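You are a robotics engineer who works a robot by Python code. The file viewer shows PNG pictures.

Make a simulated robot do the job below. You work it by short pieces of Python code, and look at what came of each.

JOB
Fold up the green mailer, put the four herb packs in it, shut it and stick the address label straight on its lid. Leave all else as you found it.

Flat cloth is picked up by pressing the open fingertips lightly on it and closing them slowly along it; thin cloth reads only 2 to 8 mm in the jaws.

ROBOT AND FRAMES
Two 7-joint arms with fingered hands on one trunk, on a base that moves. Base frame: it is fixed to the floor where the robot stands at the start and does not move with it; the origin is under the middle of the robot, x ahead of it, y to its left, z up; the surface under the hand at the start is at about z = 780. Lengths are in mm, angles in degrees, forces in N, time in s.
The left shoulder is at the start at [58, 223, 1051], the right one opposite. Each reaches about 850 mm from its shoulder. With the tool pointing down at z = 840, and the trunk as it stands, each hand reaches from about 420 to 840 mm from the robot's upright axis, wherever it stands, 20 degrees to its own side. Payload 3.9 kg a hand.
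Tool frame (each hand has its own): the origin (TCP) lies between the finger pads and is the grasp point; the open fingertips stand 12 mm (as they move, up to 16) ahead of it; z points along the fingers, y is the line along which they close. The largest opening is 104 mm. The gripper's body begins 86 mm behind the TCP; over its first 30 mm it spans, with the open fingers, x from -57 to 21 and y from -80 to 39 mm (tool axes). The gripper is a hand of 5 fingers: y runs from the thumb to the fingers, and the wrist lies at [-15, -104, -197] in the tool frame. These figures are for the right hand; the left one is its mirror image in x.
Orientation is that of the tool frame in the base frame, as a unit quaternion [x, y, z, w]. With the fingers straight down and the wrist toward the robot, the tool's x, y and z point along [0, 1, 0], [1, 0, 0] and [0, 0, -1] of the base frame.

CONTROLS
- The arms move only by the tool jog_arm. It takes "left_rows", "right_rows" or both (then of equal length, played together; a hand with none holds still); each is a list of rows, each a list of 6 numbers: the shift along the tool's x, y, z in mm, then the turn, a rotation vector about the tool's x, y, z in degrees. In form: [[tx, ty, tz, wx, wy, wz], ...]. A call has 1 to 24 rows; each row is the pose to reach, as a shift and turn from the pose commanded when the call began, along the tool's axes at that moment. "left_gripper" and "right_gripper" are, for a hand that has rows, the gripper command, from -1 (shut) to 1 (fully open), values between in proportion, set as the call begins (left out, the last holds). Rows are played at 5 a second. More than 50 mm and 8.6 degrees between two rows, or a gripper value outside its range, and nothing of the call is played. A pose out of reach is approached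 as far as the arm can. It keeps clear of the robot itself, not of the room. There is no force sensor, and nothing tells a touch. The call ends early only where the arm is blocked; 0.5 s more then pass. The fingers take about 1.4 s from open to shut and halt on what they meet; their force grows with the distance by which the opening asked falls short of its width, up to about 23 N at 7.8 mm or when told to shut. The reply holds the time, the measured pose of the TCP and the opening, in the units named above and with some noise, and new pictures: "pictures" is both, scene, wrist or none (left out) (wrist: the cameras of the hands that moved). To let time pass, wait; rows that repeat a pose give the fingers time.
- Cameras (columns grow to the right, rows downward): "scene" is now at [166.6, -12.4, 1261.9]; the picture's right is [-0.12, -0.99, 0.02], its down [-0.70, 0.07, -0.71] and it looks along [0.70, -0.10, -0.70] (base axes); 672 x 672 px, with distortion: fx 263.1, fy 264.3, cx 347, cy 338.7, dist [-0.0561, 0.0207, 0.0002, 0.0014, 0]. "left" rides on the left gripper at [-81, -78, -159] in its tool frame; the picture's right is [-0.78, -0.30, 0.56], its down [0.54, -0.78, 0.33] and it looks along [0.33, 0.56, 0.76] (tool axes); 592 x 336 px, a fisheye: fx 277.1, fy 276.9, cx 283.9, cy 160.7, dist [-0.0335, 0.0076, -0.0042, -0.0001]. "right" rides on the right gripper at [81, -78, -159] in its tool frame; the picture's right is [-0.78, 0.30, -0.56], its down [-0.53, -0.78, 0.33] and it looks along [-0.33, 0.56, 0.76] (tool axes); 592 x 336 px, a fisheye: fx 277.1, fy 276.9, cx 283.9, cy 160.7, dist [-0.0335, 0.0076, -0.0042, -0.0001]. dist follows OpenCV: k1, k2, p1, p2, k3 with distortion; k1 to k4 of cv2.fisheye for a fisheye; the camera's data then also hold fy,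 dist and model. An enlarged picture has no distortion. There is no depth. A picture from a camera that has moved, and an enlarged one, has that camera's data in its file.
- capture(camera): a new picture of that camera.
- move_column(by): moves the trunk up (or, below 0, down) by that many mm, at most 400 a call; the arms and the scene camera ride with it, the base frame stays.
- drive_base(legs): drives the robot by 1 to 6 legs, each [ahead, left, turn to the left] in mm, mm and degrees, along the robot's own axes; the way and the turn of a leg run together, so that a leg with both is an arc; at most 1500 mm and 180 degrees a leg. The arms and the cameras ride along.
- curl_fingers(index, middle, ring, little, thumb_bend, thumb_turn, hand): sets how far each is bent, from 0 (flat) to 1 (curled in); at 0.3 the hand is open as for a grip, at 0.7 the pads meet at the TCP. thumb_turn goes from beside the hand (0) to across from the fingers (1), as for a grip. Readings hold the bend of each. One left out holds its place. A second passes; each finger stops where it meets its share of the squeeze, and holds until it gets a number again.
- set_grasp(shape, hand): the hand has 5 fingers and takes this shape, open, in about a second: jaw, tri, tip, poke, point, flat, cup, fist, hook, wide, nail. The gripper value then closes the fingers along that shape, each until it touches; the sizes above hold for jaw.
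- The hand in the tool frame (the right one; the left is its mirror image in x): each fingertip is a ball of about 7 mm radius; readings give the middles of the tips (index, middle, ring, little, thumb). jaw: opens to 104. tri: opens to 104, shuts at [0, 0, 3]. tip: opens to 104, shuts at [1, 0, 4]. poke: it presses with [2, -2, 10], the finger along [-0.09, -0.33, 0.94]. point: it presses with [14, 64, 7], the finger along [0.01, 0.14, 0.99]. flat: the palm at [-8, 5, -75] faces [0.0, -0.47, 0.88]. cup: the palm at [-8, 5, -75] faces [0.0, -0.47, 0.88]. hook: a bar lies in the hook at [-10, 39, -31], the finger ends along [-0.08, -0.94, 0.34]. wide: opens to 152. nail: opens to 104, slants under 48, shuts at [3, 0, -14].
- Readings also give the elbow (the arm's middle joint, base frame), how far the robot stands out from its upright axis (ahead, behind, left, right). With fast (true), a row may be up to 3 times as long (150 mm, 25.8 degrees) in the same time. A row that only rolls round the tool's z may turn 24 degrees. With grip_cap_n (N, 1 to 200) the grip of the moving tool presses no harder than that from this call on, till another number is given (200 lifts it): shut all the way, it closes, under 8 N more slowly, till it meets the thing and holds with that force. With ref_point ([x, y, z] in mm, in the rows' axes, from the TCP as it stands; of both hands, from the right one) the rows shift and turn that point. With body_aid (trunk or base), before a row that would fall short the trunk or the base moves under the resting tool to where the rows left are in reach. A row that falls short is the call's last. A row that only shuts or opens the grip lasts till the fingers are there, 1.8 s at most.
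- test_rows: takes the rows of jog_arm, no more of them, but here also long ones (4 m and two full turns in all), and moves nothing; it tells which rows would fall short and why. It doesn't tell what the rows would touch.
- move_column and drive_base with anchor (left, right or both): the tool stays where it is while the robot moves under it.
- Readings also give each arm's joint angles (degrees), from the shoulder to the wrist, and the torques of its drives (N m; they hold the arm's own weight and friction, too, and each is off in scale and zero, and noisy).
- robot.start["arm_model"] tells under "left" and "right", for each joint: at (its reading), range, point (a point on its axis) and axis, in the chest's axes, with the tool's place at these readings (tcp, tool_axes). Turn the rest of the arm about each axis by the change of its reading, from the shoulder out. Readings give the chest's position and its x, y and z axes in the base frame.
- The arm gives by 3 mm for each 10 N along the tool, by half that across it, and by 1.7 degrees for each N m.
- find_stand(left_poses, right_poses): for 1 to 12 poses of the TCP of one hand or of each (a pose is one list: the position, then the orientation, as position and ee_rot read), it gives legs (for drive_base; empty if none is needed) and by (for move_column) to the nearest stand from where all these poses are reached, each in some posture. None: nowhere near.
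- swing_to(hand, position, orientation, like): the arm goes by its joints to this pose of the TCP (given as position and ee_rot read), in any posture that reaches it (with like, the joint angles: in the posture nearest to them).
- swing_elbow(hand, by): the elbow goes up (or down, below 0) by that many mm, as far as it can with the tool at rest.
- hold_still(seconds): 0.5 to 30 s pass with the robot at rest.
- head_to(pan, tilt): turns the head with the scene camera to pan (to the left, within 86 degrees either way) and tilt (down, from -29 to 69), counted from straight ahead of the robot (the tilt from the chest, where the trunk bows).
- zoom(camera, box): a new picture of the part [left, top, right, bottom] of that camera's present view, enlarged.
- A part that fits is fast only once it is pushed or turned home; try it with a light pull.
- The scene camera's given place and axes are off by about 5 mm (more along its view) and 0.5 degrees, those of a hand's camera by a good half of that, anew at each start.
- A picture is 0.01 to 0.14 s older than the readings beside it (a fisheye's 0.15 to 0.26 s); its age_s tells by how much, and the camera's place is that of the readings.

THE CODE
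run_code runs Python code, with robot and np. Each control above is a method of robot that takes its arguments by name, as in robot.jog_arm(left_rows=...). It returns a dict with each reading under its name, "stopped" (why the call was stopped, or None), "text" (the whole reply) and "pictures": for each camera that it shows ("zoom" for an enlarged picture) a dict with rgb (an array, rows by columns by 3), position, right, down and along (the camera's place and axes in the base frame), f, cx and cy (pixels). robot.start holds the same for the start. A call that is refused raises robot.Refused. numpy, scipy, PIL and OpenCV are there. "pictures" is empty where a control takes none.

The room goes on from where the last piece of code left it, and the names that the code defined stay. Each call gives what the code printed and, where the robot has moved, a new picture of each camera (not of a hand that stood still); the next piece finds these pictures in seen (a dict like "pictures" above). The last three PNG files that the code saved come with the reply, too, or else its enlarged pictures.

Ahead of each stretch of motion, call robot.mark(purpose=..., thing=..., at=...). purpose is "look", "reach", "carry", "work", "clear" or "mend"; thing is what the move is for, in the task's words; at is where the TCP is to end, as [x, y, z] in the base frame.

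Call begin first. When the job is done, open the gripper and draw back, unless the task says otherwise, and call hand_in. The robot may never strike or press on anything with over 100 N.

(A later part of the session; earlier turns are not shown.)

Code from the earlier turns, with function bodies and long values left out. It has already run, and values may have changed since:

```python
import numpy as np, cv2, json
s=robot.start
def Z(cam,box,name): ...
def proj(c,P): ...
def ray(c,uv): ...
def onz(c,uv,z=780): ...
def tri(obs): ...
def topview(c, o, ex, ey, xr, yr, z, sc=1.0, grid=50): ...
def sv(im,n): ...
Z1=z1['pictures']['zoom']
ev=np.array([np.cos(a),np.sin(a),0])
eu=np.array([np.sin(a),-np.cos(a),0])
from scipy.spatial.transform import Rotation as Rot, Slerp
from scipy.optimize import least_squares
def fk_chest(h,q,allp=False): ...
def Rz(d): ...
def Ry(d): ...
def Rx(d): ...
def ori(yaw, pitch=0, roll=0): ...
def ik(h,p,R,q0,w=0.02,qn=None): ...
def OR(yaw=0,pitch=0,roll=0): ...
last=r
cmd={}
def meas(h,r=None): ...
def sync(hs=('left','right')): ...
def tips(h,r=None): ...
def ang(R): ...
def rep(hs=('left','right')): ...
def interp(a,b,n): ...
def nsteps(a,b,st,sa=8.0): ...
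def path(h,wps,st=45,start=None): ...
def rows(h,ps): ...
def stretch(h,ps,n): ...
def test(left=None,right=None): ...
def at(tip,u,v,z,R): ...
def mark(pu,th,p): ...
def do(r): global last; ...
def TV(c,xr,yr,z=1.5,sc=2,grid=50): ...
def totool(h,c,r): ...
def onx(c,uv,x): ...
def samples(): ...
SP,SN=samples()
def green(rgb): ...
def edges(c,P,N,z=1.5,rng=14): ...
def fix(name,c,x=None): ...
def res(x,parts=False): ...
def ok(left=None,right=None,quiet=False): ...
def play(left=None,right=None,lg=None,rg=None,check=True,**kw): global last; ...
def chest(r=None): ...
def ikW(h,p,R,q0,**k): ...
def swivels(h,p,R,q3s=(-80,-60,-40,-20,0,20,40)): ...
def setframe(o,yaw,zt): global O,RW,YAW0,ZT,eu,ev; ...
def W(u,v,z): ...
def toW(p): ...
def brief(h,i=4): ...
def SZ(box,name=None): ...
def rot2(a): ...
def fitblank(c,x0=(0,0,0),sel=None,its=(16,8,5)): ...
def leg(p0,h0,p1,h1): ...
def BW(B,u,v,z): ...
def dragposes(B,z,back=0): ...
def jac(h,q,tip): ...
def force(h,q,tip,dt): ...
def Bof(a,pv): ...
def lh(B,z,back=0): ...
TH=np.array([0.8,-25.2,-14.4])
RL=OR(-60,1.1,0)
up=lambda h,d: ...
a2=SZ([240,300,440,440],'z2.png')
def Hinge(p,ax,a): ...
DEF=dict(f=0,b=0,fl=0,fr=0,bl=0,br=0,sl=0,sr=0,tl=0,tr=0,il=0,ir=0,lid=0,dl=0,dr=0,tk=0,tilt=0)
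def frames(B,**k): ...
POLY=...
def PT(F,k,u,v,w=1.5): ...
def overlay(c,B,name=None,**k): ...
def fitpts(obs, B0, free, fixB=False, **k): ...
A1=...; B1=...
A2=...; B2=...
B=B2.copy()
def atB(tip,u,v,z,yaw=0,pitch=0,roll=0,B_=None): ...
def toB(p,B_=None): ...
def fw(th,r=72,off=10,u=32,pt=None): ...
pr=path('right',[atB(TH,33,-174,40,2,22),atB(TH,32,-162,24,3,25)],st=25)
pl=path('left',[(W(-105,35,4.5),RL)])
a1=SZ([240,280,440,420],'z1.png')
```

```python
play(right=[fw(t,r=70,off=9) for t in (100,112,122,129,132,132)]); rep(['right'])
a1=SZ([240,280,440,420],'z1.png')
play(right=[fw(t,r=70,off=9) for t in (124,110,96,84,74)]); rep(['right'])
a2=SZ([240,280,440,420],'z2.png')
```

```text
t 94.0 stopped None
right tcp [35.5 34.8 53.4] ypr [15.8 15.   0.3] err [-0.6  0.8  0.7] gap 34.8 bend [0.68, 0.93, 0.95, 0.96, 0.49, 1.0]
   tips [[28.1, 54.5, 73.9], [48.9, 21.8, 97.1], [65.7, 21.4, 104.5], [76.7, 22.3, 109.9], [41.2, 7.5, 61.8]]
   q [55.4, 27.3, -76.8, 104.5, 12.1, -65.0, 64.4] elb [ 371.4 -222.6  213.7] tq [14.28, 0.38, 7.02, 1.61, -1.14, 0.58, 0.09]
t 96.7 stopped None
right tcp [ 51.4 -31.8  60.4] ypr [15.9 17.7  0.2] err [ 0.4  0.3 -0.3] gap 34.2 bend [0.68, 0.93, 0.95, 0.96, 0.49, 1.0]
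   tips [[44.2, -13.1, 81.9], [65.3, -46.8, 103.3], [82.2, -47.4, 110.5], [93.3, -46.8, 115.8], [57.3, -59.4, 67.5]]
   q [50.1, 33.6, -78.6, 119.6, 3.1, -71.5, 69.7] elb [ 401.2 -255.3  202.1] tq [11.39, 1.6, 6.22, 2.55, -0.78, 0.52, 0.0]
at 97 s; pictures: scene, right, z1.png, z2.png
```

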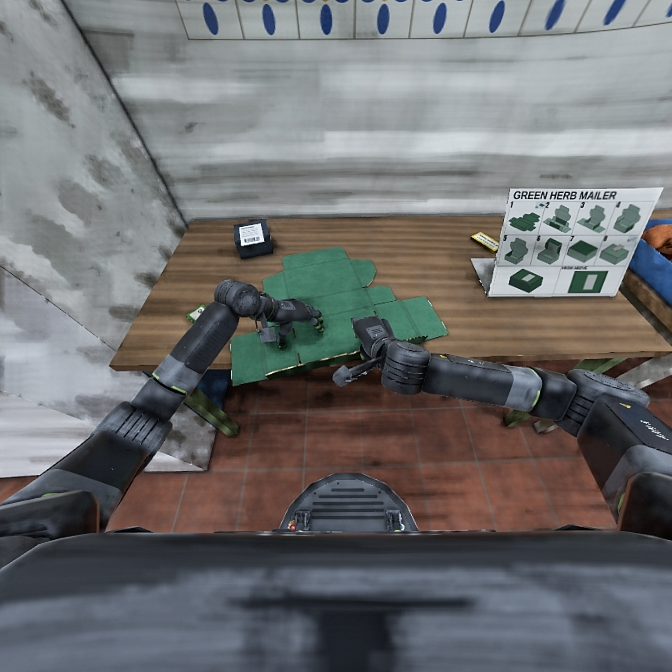

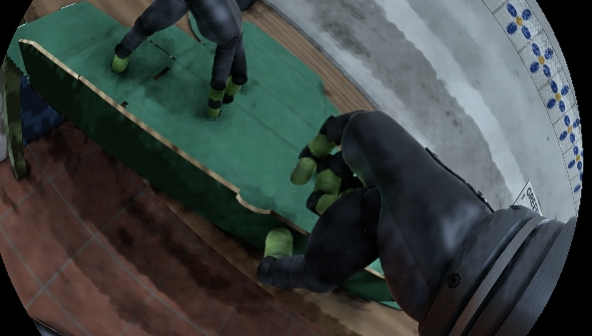

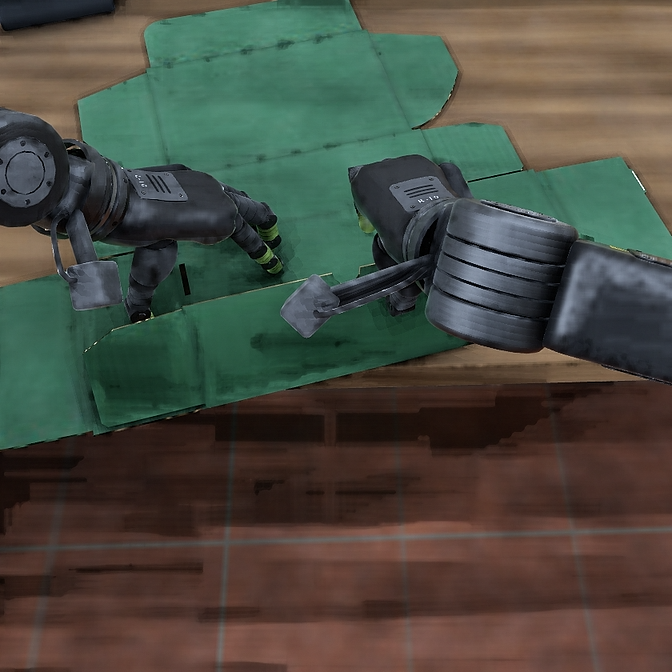

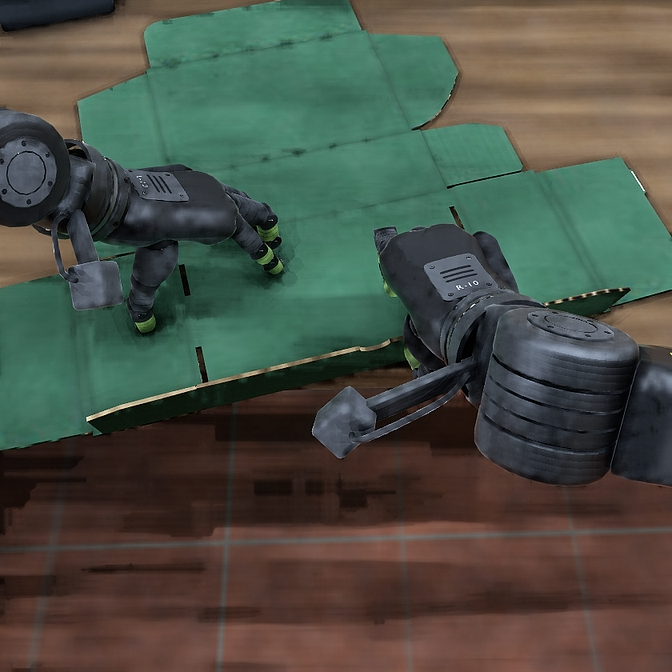

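```python
B,A=fitpts([(a2,'base',-122,43,(184,279)),(a2,'base',-122,-43,(201,364)),(a2,'ir',295.5,76,(623,158)),(a2,'br',203,144,(518,141)),(a2,'fl',-203,-144,(87,419)),(a2,'fr',203,-144,(631,289)),(a2,'f',-12,-162.5,(361,347))],B,['f'],f=70)
fitpts([(a1,'fl',-203,-144,(85,351)),(a1,'fl',-178,-157,(113,329))],B,['f'],fixB=True,f=130)
overlay(a2,B,'z1.png',**A)
print(toB(tips('right')[4]))
zt=Z('right',[210,170,330,300],'z2.png')
```

```text
B [ 4.2 42.4 13.5] {'f': 70.7} res [ 2.2  1.9  0.7 13.5  1.6  0.6  2.3]
B [ 4.2 42.4 13.5] {'f': 133.6} res [1.4 1.3]
[[  28.  -111.4   67.5]]
at 99 s; pictures: z1.png, z2.png
```

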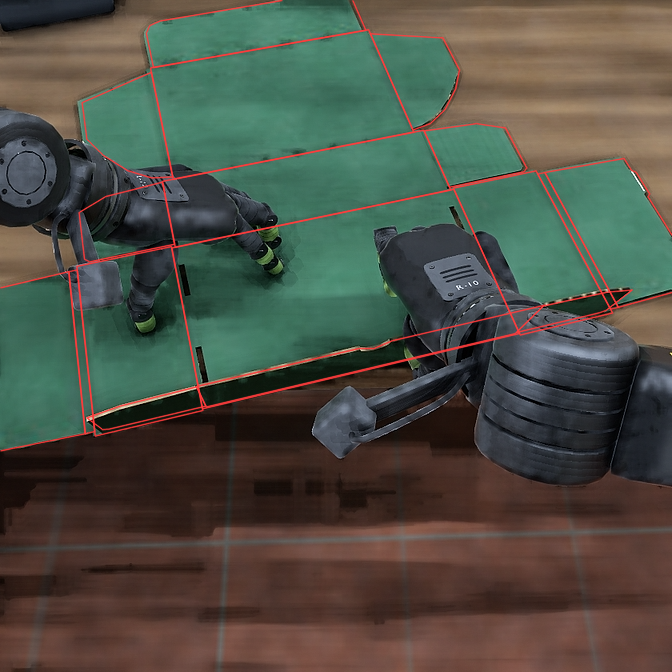

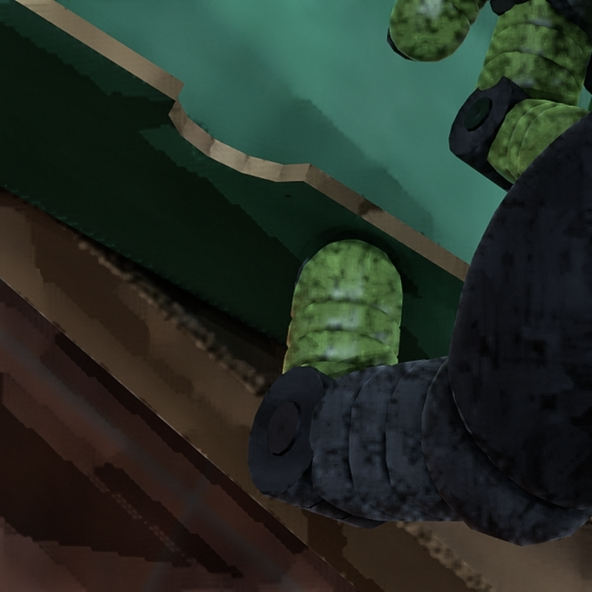

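```python
play(right=[fw(t,r=70,off=9) for t in (64,54,46)]); rep(['right'])
a2=SZ([240,280,440,420],'z2.png')
zt=Z('right',[160,140,330,300],'z1.png')
```

```text
t 102.4 stopped None
right tcp [ 60.2 -54.1  43. ] ypr [16.5 22.5 -0.2] err [0.4 1.1 0.6] gap 35.9 bend [0.68, 0.93, 0.95, 0.96, 0.47, 1.0]
   tips [[53.2, -37.2, 66.1], [75.0, -72.3, 84.3], [92.0, -73.4, 91.1], [103.2, -73.1, 96.2], [67.2, -82.7, 47.8]]
   q [43.9, 36.8, -80.5, 122.4, -9.0, -68.6, 73.4] elb [ 415.5 -281.2  188.2] tq [9.81, 1.83, 4.93, 3.12, -0.7, 0.42, 0.02]
at 104 s; pictures: scene, right, z2.png, z1.png
```

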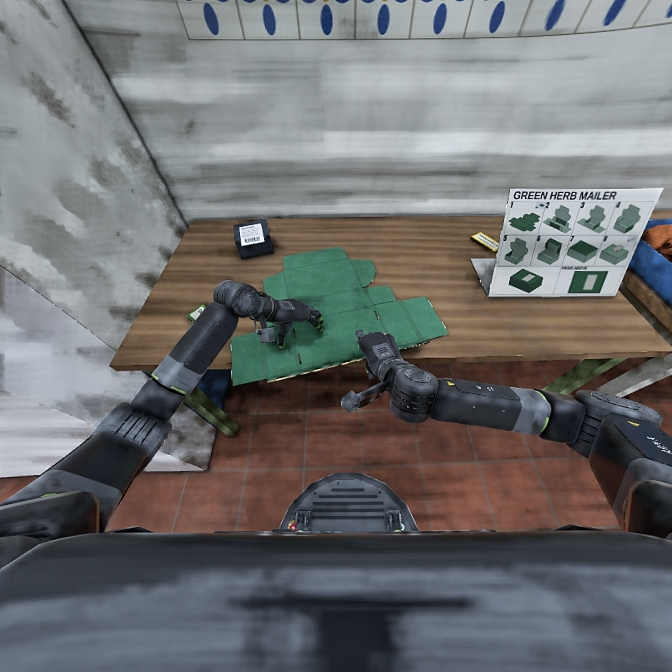

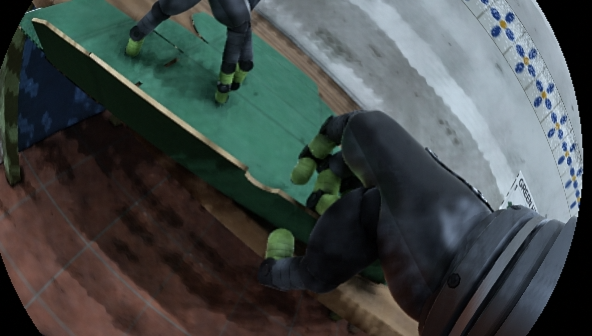

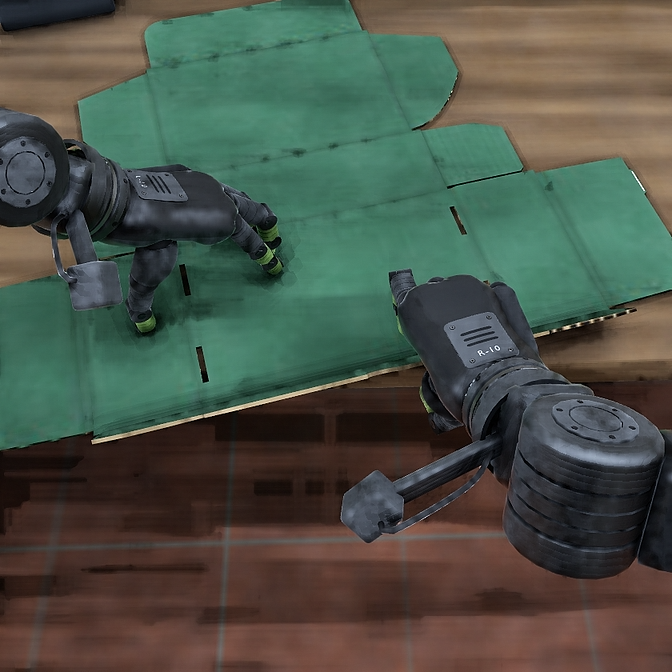

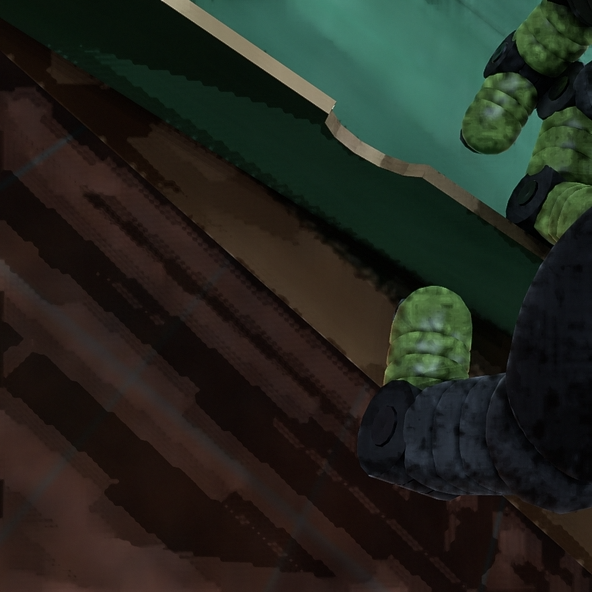

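```python
fitpts([(a2,'fl',-203,-144,(93,442)),(a2,'fr',203,-144,(636,310)),(a2,'f',-12,-162.5,(366,377)),(fix('right',zt),'f',-12,-162.5,(334,103)),(fix('right',zt),'f',12,-162.5,(426,165))],B,['f'],fixB=True,f=60)
```

```text
B [ 4.2 42.4 13.5] {'f': 57.6} res [4.3 2.3 3.3 7.9 5.5]
at 104 s; pictures: none, as the robot has not moved
```

```python
h0=atB([0,0,0],-92,50,24,-75,1.2); h1=atB([0,0,0],-92,50,4.5,-75,1.2)
mark('work','front wall of the mailer',fw(170)[0])
pl=path('left',[(cmd['left'][0]+[0,0,19],cmd['left'][1]),h0,h1+(8,)])
play(left=pl); rep(['left'])
play(right=[fw(t,r=70,off=9) for t in (58,74,90,106,122,136,146,152)]); rep(['right'])
a1=SZ([240,280,440,420],'z1.png')
```

```text
t 105.5 stopped None
left tcp [-96.3  71.5  12.6] ypr [-61.4   2.    0.2] err [0.7 1.9 8.1] gap 103.1 bend [0.3, 0.31, 0.3, 0.3, 0.29, 0.97]
   tips [[-41.7, 94.6, 11.5], [-50.6, 109.2, 11.1], [-57.0, 124.3, 14.5], [-67.1, 135.8, 33.6], [-149.1, 41.8, 8.9]]
   q [41.5, 23.6, -34.9, 78.4, 60.5, -68.4, -35.7] elb [-328.  -241.2  163.7] tq [11.94, 2.55, 1.76, 1.29, -0.2, 0.01, -0.22]
t 107.6 stopped None
right tcp [35.  53.5 41.1] ypr [16.3 15.   0.1] err [ 1.4 -0.3  5.7] gap 36.0 bend [0.68, 0.93, 0.95, 0.96, 0.49, 1.0]
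   tips [[27.5, 73.1, 61.7], [48.5, 40.5, 84.8], [65.3, 40.3, 92.2], [76.2, 41.3, 97.6], [41.8, 25.9, 50.7]]
   q [55.3, 25.7, -76.5, 98.7, 12.5, -60.5, 62.5] elb [ 362.7 -217.8  209.6] tq [11.3, 0.16, 4.38, -0.63, -0.64, 0.42, 0.05]
at 108 s; pictures: scene, right, left, z1.png
```

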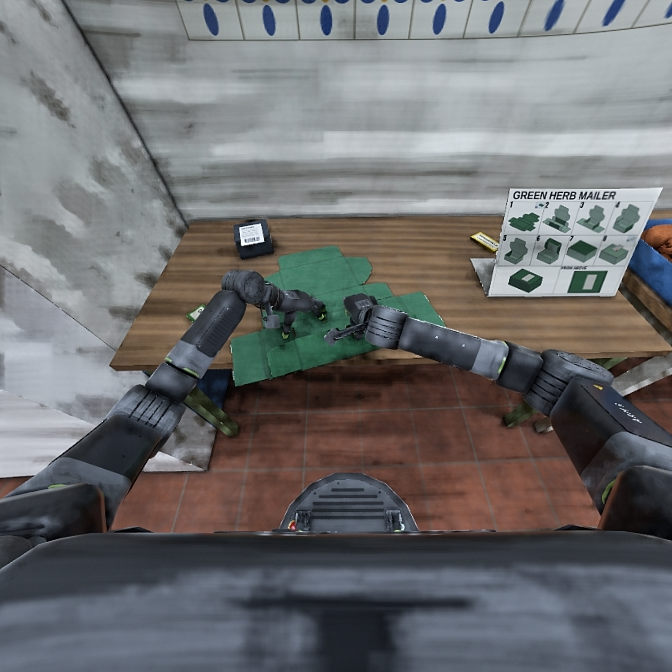

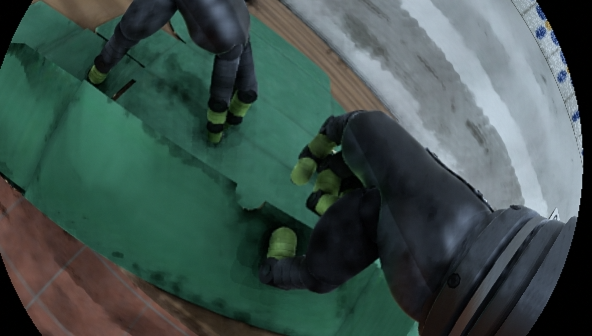

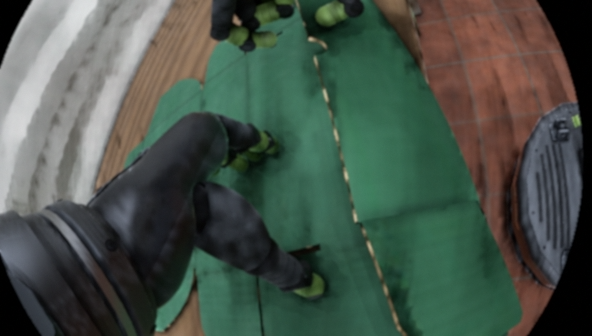

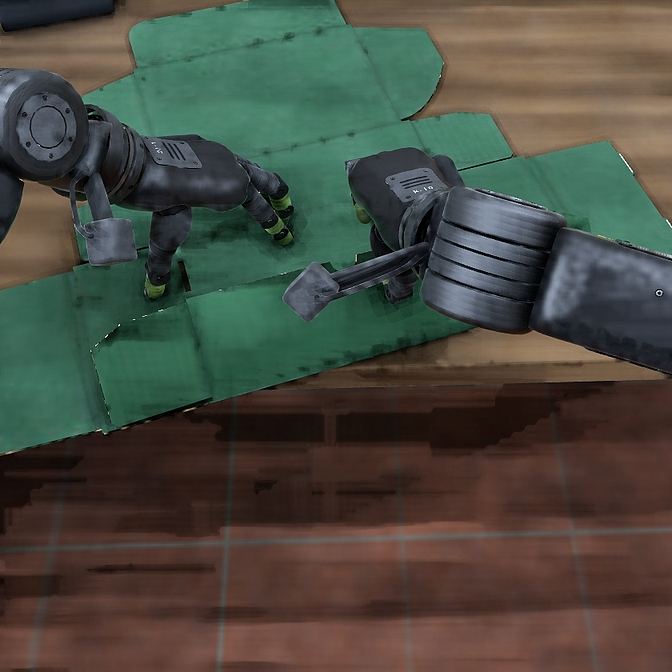

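```python
B,A=fitpts([(a1,'base',-122,43,(183,277)),(a1,'ir',295.5,76,(609,141)),(a1,'br',203,85,(513,156)),(a1,'dr',188,289,(426,27)),(a1,'fl',-203,-144,(92,350)),(a1,'fl',-178,-157,(120,325)),(a1,'sl',-210,-83,(99,428))],B,['f'],f=135)
overlay(a1,B,'z1.png',**A); print(toB(tips('right')[4]))
uu=toB(tips('right')[4])[0,0]
play(right=[fw(A['f']-1,r=70,off=9,u=uu)]*10+[fw(t,r=70,off=9,u=uu) for t in (125,110,95,80,66,56,50)]); rep(['right'])
a2=SZ([240,280,440,420],'z2.png')
```

```text
B [ 0.9 54.1 15.8] {'f': 161.6} res [3.4 0.5 2.4 1.2 0.8 0.5 1.5]
[[ 31.6 -38.2  50.7]]
t 111.6 stopped None
right tcp [ 57.1 -38.7  49.5] ypr [18.6 22.  -0. ] err [-2.1 -0.5  3.7] gap 36.1 bend [0.67, 0.93, 0.95, 0.96, 0.46, 1.0]
   tips [[49.5, -21.9, 72.5], [72.6, -56.0, 90.9], [89.6, -56.4, 97.7], [100.8, -55.6, 102.9], [64.4, -66.3, 54.1]]
   q [46.1, 37.0, -79.1, 120.3, -4.3, -64.6, 70.7] elb [ 416.7 -275.9  195.5] tq [8.5, 1.51, 3.99, 2.29, -0.25, 0.23, 0.04]
at 112 s; pictures: scene, right, left, z1.png, z2.png
```

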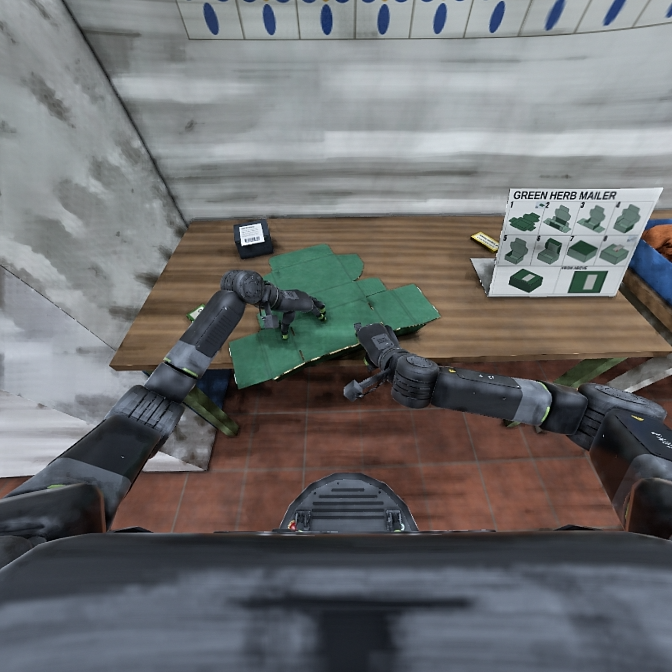

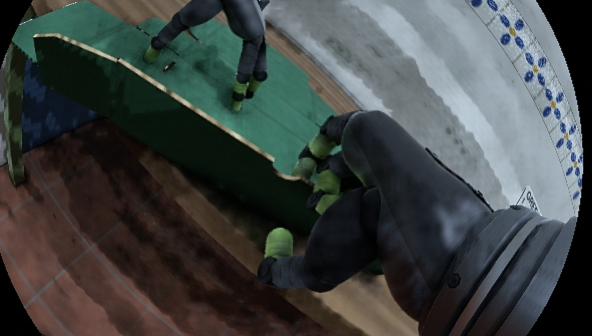

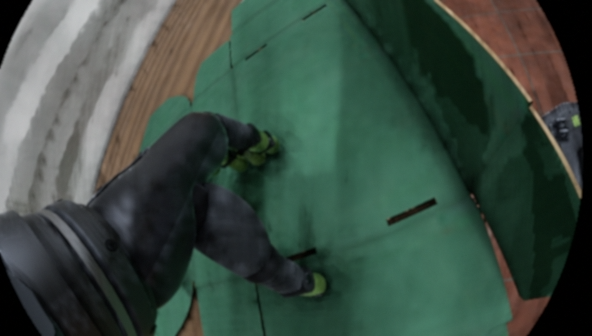

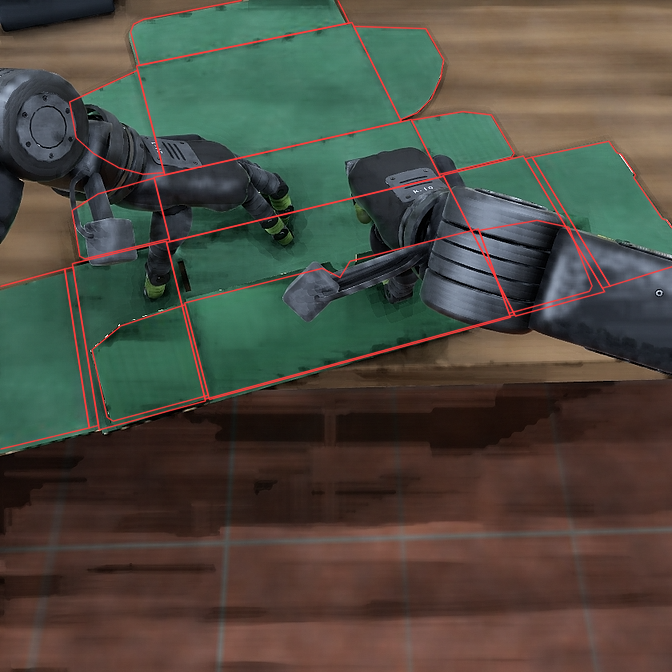

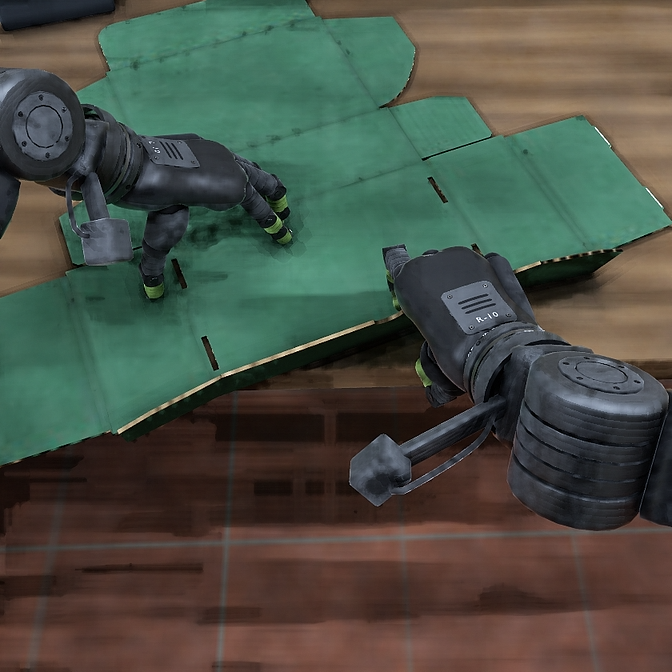

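```python
rc=fix('right',seen['right']); lc=fix('left',seen['left'])
B,A=fitpts([(a2,'base',-122,43,(179,273)),(a2,'base',-122,-43,(209,353)),(a2,'base',122,43,(437,190)),(a2,'ir',295.5,76,(582,115)),(a2,'br',203,85,(494,138)),(a2,'dr',188,289,(393,17)),
 (a2,'fl',-203,-144,(117,433)),(a2,'f',-126,-162,(221,378)),(a2,'f',-12,-162.5,(385,319)),(a2,'fr',203,-144,(622,251)),(rc,'f',-12,-162.5,(274,161)),(rc,'f',-126,-162,(121,58)),(rc,'fl',-203,-144,(34,36))],B,['f','fl','fr'],f=70)
overlay(a2,B,'z1.png',**A); overlay(rc,B,'z2.png',**A); print(toB(tips('right'))); print(toB(tips('left'))); rep()
```

```text
B [-1.7 65.9 21.5] {'f': 68.3, 'fl': -7.2, 'fr': -9.3} res [ 1.4  1.6  1.2  0.5  3.   1.1  1.8  3.3 12.6  1.5  1.8  3.1  1.8]
[[  15.5 -100.4   72.5]
 [  24.5 -140.6   90.9]
 [  40.2 -147.2   97.7]
 [  50.9 -150.6  102.9]
 [  13.1 -147.2   54.1]]
[[ -27.8   40.7   11.3]
 [ -30.7   56.9   11.1]
 [ -31.2   74.    14.4]
 [ -36.4   88.3   33.6]
 [-145.9   30.7    9.6]]
t 111.6 stopped None
left tcp [-97.1  70.5  12.5] ypr [-61.3   1.9   0.5] err [-0.1  0.9  8. ] gap 95.6 bend [0.3, 0.31, 0.3, 0.3, 0.38, 0.97]
   tips [[-42.5, 93.6, 11.3], [-51.0, 107.7, 11.1], [-57.8, 123.3, 14.4], [-67.8, 134.7, 33.6], [-148.7, 41.1, 9.6]]
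   q [41.5, 23.8, -34.8, 78.5, 60.5, -68.4, -35.7] elb [-328.2 -241.5  166.8] tq [10.72, 0.35, 1.17, 2.39, 0.11, 0.03, 0.0]
right tcp [ 57.1 -38.7  49.5] ypr [18.6 22.  -0. ] err [-2.1 -0.5  3.7] gap 36.1 bend [0.67, 0.93, 0.95, 0.96, 0.46, 1.0]
   tips [[49.5, -21.9, 72.5], [72.6, -56.0, 90.9], [89.6, -56.4, 97.7], [100.8, -55.6, 102.9], [64.4, -66.3, 54.1]]
   q [46.1, 37.0, -79.1, 120.3, -4.3, -64.6, 70.7] elb [ 416.7 -275.9  195.5] tq [8.5, 1.51, 3.99, 2.29, -0.25, 0.23, 0.04]
at 112 s; pictures: z1.png, z2.png
```

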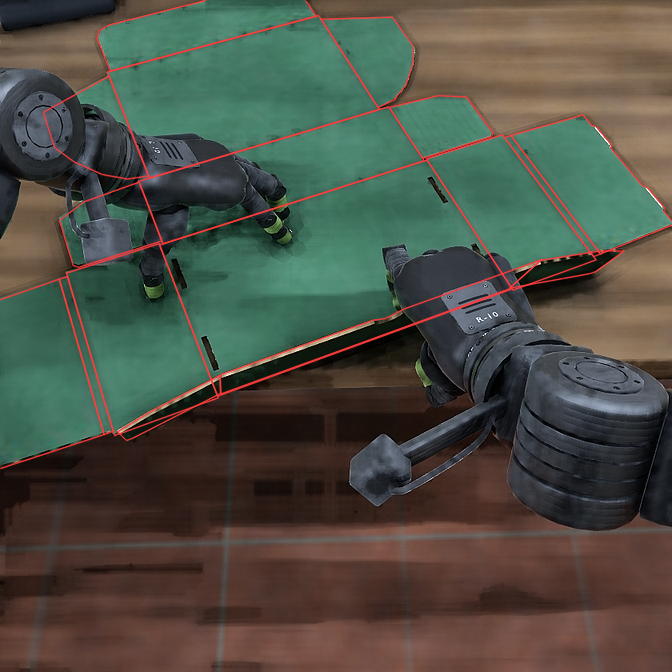

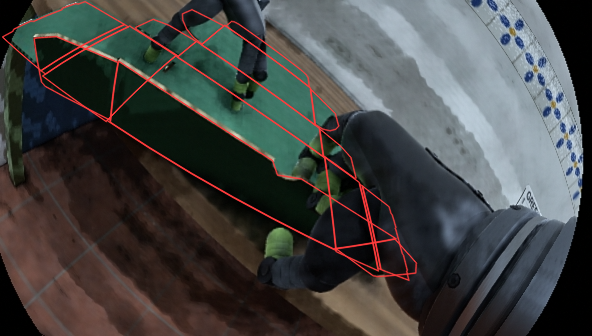

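```python
mark('clear','front wall of the mailer',W(85,-45,100))
p,R=cmd['right']
play(right=path('right',[(p+14*ev+[0,0,16],R,12),(p+25*eu+5*ev+[0,0,55],R)])); rep(['right'])
a2=SZ([240,280,440,420],'z1.png'); rc=fix('right',seen['right'])
d1=SZ([215,200,315,300],'z2.png')
sv(np.hstack([TV(d1,(-420,-170),(330,620),0,2),TV(fix('scene',Z1),(-420,-170),(330,620),0,2)]),'z3.png')
```

```text
t 113.9 stopped None
right tcp [ 82.1 -31.7 100.3] ypr [18.8 21.4  0.2] err [-2.1  1.5 -0.5] gap 35.0 bend [0.67, 0.93, 0.95, 0.96, 0.48, 1.0]
   tips [[74.5, -14.7, 123.1], [97.7, -48.5, 141.9], [114.7, -48.7, 148.7], [125.8, -47.9, 153.9], [90.8, -59.1, 105.8]]
   q [52.1, 42.1, -76.2, 126.3, 5.6, -66.7, 67.7] elb [ 444.  -269.7  230.2] tq [11.11, 2.15, 5.96, 1.81, -0.72, 0.53, -0.01]
at 115 s; pictures: scene, right, z1.png, z2.png, z3.png
```

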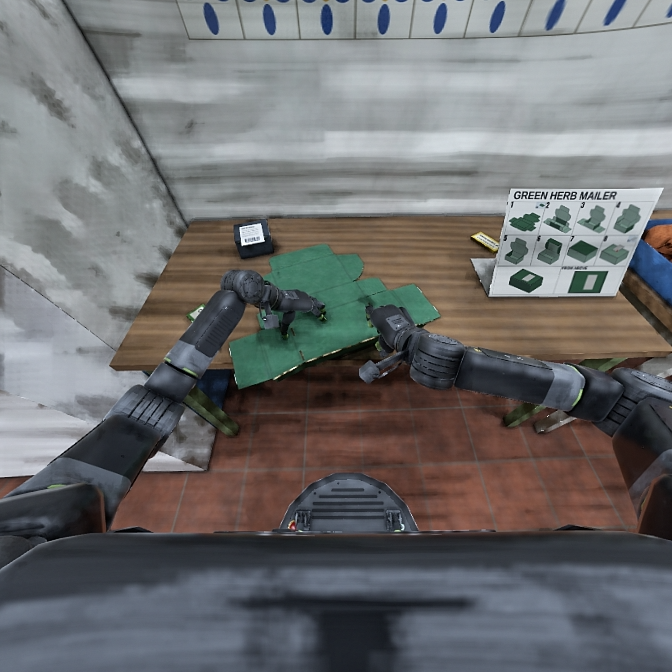

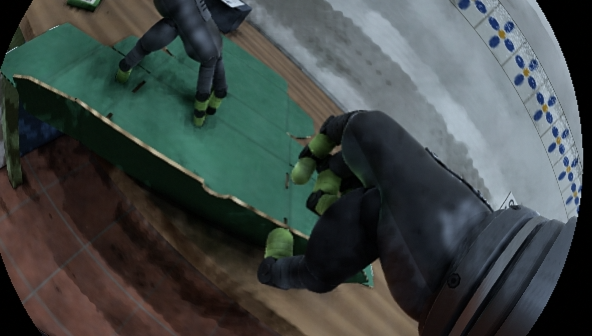

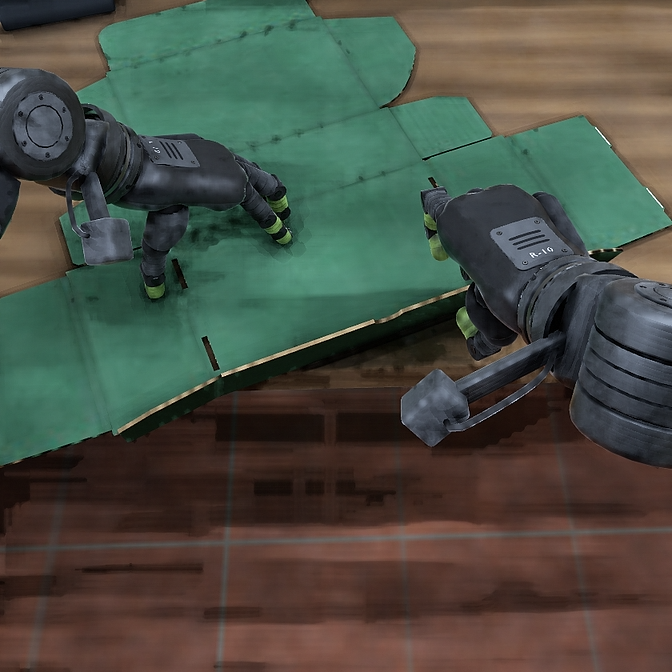

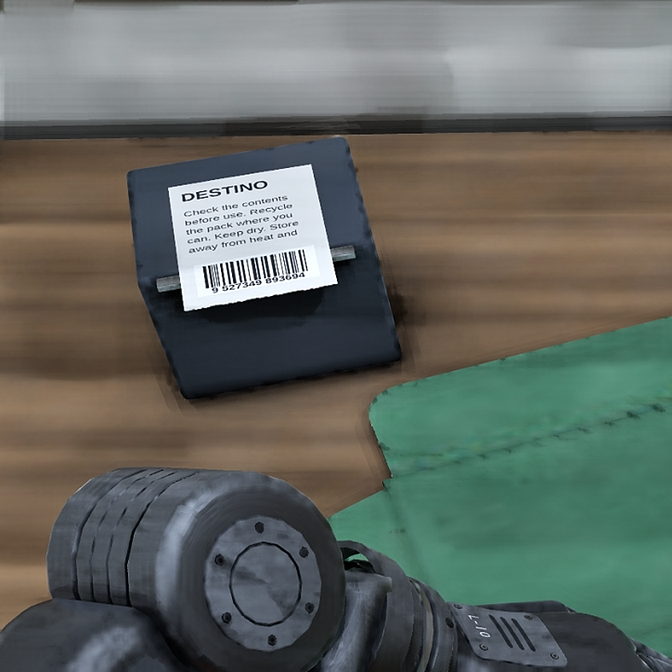

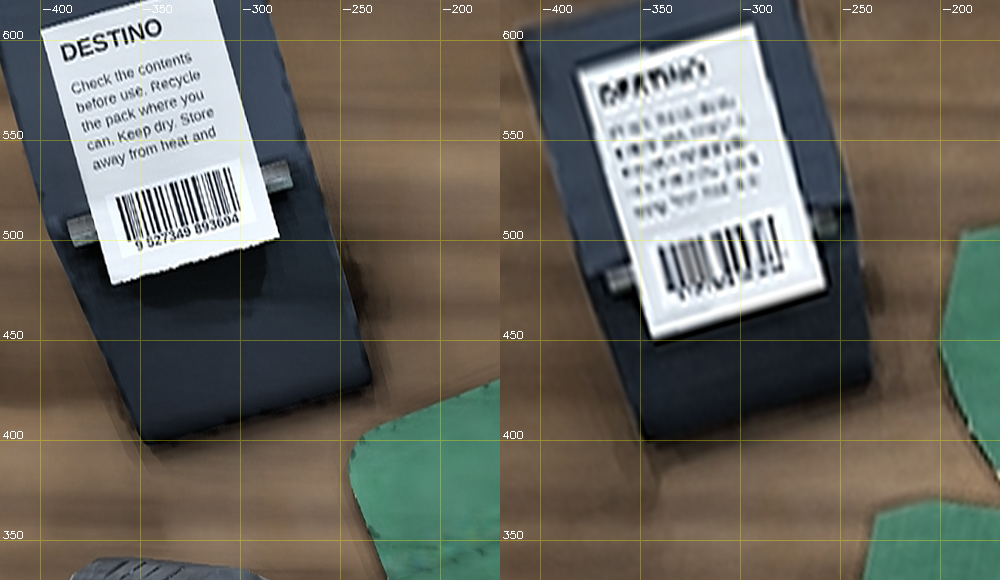

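```python
def carry(h,B0,B1,n,pose=None):
    p,R=pose or cmd[h]; q=toB(toW(p),B0)[0]; out=[]
    for t in np.arange(1,n+1)/n:
        t=t*t*(3-2*t)*.5+t*.5; b=B0+(np.array(B1)-B0)*t
        out.append((W(*BW(b,*q)),Rz(b[2]-B0[2])@R))
    return out
pl=carry('left',B,[0,-3,0],9)
mark('mend','green mailer',pl[-1][0])
play(left=pl); rep(['left'])
c=SZ([190,220,500,450])
sel=SP[:,1]>-80
B,n,e=fitblank(c,(0,0,0),sel,its=(24,12,5));print(B,n,e)
sv(TV(c,(-400,400),(-220,420),3,1.2),'z1.png')
```

```text
t 117.7 stopped None
left tcp [-87.7  40.7  13.6] ypr [-82.5   1.6   0.7] err [-0.4  5.4  9.1] gap 94.2 bend [0.3, 0.31, 0.3, 0.3, 0.38, 0.97]
   tips [[-28.5, 42.6, 12.1], [-32.4, 58.7, 11.3], [-32.1, 75.8, 15.3], [-37.2, 90.0, 34.6], [-144.9, 32.5, 9.9]]
   q [43.6, 23.7, -37.1, 76.4, 71.5, -76.5, -55.6] elb [-330.4 -231.9  174. ] tq [9.8, 2.67, 0.27, 1.85, 0.15, -1.19, 0.0]
[2.6 6.4 2.8] 2 8.72999370580066e-09
at 118 s; pictures: scene, left, z1.png
```

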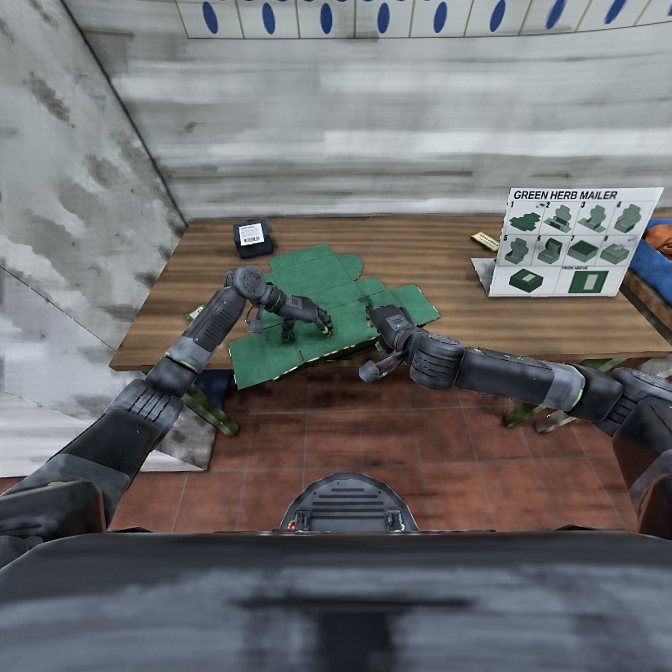

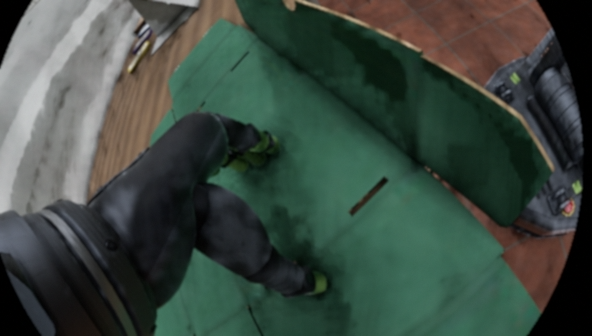

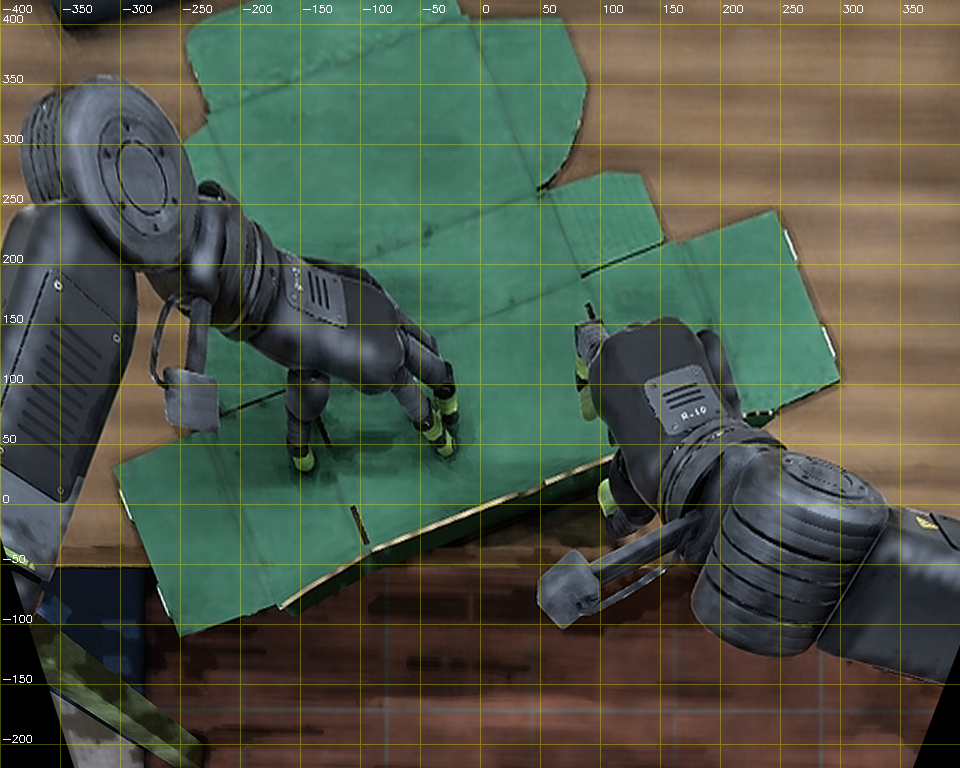

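```python
B=np.array([-1.7,65.9,21.5])
MCP=np.array([[12,20,-80],[-9,22,-80],[-28,19,-81],[-46,14,-86]],float); LEN=np.array([[48,30,17],[50,31,17],[48,30,17],[40,25,16]],float)
def chain(base,tip,L,sgn,k=0.75):
    d=tip[1:]-base[1:];D=np.linalg.norm(d)
    def pts(b):
        a=np.array([0,b,b*(1+k)]);return np.cumsum(L[:,None]*np.c_[np.cos(a),sgn*np.sin(a)],0)
    bs=np.linspace(0,2.0,101);e=[np.linalg.norm(pts(b)[-1]) for b in bs];P=pts(bs[np.argmin(np.abs(np.array(e)-D))])
    a=np.arctan2(d[1],d[0])-np.arctan2(P[-1,1],P[-1,0]);P=P@rot2(np.degrees(a)).T*D/np.linalg.norm(P[-1])
    f=np.cumsum(L)/L.sum()
    return np.vstack([base,np.c_[base[0]+(tip[0]-base[0])*f,base[1:]+P]])
def handmodel(h,ft):
    ft=np.array(ft,float).copy(); sx=-1 if h=='left' else 1; ft[:,0]*=sx; S=[];N=[]
    def seg(a,b,ra,rb,n,name):
        for t in np.linspace(0,1,n): S.append(np.r_[a+(b-a)*t,ra+(rb-ra)*t]);N.append(name)
    for i,nm in enumerate(['index','middle','ring','little']):
        c=chain(MCP[i],ft[i],LEN[i],1)
        seg(c[0],c[1],12,10,5,nm+'P');seg(c[1],c[2],10,9,4,nm+'M');seg(c[2],c[3]+(c[2]-c[3])*.45,9,8,2,nm+'D');S.append(np.r_[c[3],7]);N.append(nm+'T')
    c=chain(np.array([0,-42,-105.]),ft[4],np.array([52,34,23.]),-1,2.2)
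    seg(c[0],c[1],20,13,5,'thenar');seg(c[1],c[2],11,10.5,4,'thumbP');seg(c[2],c[3]+(c[2]-c[3])*.4,10.5,9,3,'thumbD');S.append(np.r_[c[3],8.3]);N.append('thumbT')
    for x in (8,-8,-26,-43): seg(np.array([x,10,-87.]),np.array([-15+(x+15)*.7,-45,-122.]),14,20,6,'palm')
    seg(np.array([-15,-55,-138.]),np.array([-15,-75,-157.]),36,42,2,'flange');S.append(np.array([-15,-104,-197,52.]));N.append('wrist')
    S.append(np.array([86,-87,-171,30.]));N.append('cam');seg(np.array([70,-85,-168.]),np.array([20,-80,-160.]),10,10,4,'camarm')
    S=np.array(S);S[:,0]*=sx;return S,np.array(N)
def drawhand(c,h,im=None,pose=None,ft=None):
    im=c['rgb'].copy() if im is None else im; S,N=handmodel(h,last[h+'_fingertips'] if ft is None else ft);p,R=pose or meas(h);P=p+S[:,:3]@R.T
    for q,r_,uv in zip(P,S[:,3],proj(c,P)):
        d=(q-c['position'])@c['along'] if c.get('model') is None else np.linalg.norm(q-c['position'])
        if d>45 and np.abs(uv).max()<3e3: cv2.circle(im,tuple(int(x) for x in uv),int(r_*c['f']/d),(255,255,0),1,cv2.LINE_AA)
    return im
a=SZ([230,255,350,365]); sv(drawhand(a,'left'),'z1.png')
a=SZ([345,290,465,400]); sv(drawhand(a,'right'),'z2.png')
a=fix('right',robot.zoom(camera='right',box=[220,90,440,310])['pictures']['zoom']); sv(drawhand(a,'right'),'z3.png')
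```

```text
at 121 s; pictures: z1.png, z2.png, z3.png
```

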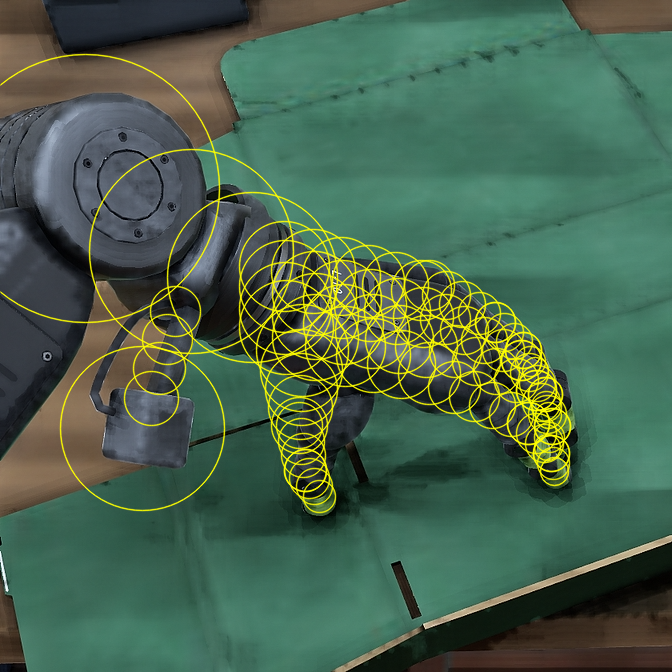

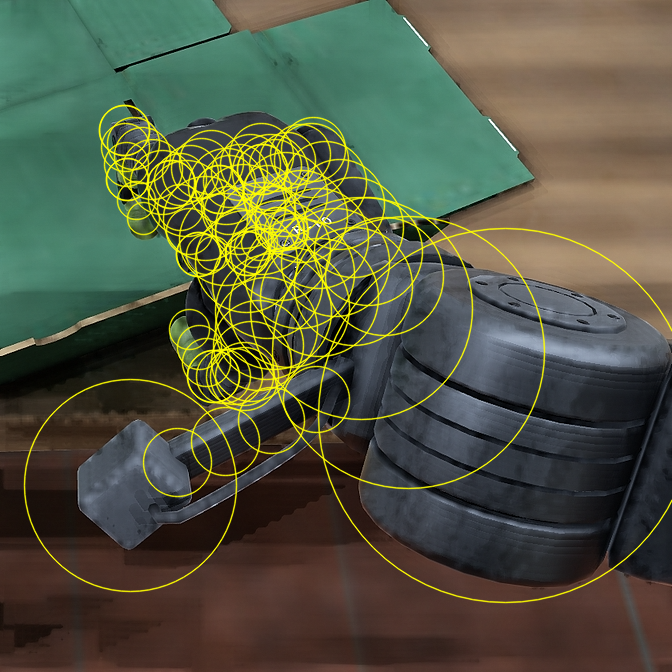

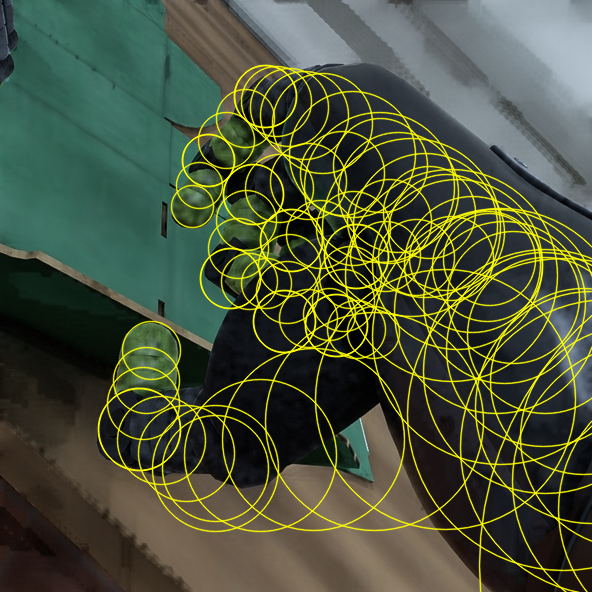

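```python
ct=totool('right',a,last)
print('thenar root',onx(ct,(325,355),0),'thumb mcp',onx(ct,(245,450),0),'IP',onx(ct,(140,430),0),'knuckle',onx(ct,(315,105),12),'PIP',onx(ct,(262,108),8),'DIP',onx(ct,(208,165),4))
def handmodel(h,ft):
    ft=np.array(ft,float).copy(); sx=-1 if h=='left' else 1; ft[:,0]*=sx; S=[];N=[]
    def seg(a,b,ra,rb,n,name):
        for t in np.linspace(0,1,n): S.append(np.r_[a+(b-a)*t,ra+(rb-ra)*t]);N.append(name)
    for i,nm in enumerate(['index','middle','ring','little']):
        c=chain(MCP[i],ft[i],LEN[i],1)
        seg(c[0],c[1],12,10,5,nm+'P');seg(c[1],c[2],10,9,4,nm+'M');seg(c[2],c[3]+(c[2]-c[3])*.45,9,8,2,nm+'D');S.append(np.r_[c[3],7]);N.append(nm+'T')
    c=chain(np.array([0,-14,-92.]),ft[4],np.array([50,33,23.]),-1,1.7)
    seg(c[0],c[1],18,13,5,'thenar');seg(c[1],c[2],11,10.5,4,'thumbP');seg(c[2],c[3]+(c[2]-c[3])*.4,10.5,9,3,'thumbD');S.append(np.r_[c[3],8.3]);N.append('thumbT')
    for x in (8,-8,-26,-43): seg(np.array([x,18,-84.]),np.array([-15+(x+15)*.7,-40,-122.]),15,20,6,'palm')
    seg(np.array([-15,-55,-138.]),np.array([-15,-75,-157.]),32,40,2,'flange');S.append(np.array([-15,-104,-197,52.]));N.append('wrist')
    S.append(np.array([84,-85,-168,24.]));N.append('cam');seg(np.array([70,-85,-168.]),np.array([20,-80,-160.]),9,9,4,'camarm')
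    S=np.array(S);S[:,0]*=sx;return S,np.array(N)
sv(drawhand(a,'right'),'z1.png')
def polydist(P,pl):
    A=np.array(pl,float);Bq=np.roll(A,-1,0);d=Bq-A;L=(d*d).sum(1)+1e-9
    t=np.clip(((P[:,None]-A)*d).sum(2)/L,0,1);D=np.linalg.norm(P[:,None]-(A+t[...,None]*d),axis=2).min(1)
    y=P[:,1:2];cr=((A[:,1]>y)!=(Bq[:,1]>y))&(P[:,0:1]<A[:,0]+(y-A[:,1])*d[:,0]/np.where(d[:,1]==0,1e-9,d[:,1]))
    return np.where(cr.sum(1)%2==1,0,D)
VE=-36
def clear(h,pose,ft,B_,A,lim=4,other=None,tag=''):
    S,N=handmodel(h,ft);P=toW(pose[0]+S[:,:3]@pose[1].T);F=frames(B_,**A);out={}
    def add(k,d):
        for n in set(N[d<lim]): out[(str(n),k)]=d[N==n].min()
    for k,pl in POLY.items():
        Q=(P-F[k][:3,3])@F[k][:3,:3];add(k,np.hypot(polydist(Q[:,:2],pl),np.maximum(abs(Q[:,2]-1.5)-1.5,0))-S[:,3])
    add('table',np.hypot(np.maximum(P[:,2],0),np.maximum(VE-P[:,1],0))-S[:,3])
    if other:
        h2,pose2,ft2=other;S2,N2=handmodel(h2,ft2);P2=toW(pose2[0]+S2[:,:3]@pose2[1].T)
        add('OTHER',(np.linalg.norm(P[:,None]-P2,axis=2)-S2[:,3]).min(1)-S[:,3]-15)
    print(tag,' '.join(f'{a}-{b}:{d:.0f}' for (a,b),d in sorted(out.items(),key=lambda x:x[1])[:9]))
FT={'jawR':s['right_fingertips'],'jawL':s['left_fingertips'],'nailR':last['right_fingertips']}
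FT['nailL']=(np.array(FT['nailR'])*[-1,1,1]).tolist()
RI=np.array([0.3,58.6,2.2])
def rh(b,z,back=0): return at(RI,*BW(b,245,84+back,z),OR(b[2]*.5+8,-4))
print(ok(right=path('right',[rh(B,35,9),rh(B,6,9)])),BW(B,245,93,0))
```

```text
thenar root [  0.  -32.2 -79.6] thumb mcp [  0.  -50.6 -62.3] IP [  0.  -46.7 -21.2] knuckle [ 12.   28.5 -76.1] PIP [  8.   46.9 -47.9] DIP [  4.   39.4 -19.9]
True (np.float64(192.16769007023638), np.float64(242.22163436978113), 0)
at 123 s; pictures: scene, z1.png
```

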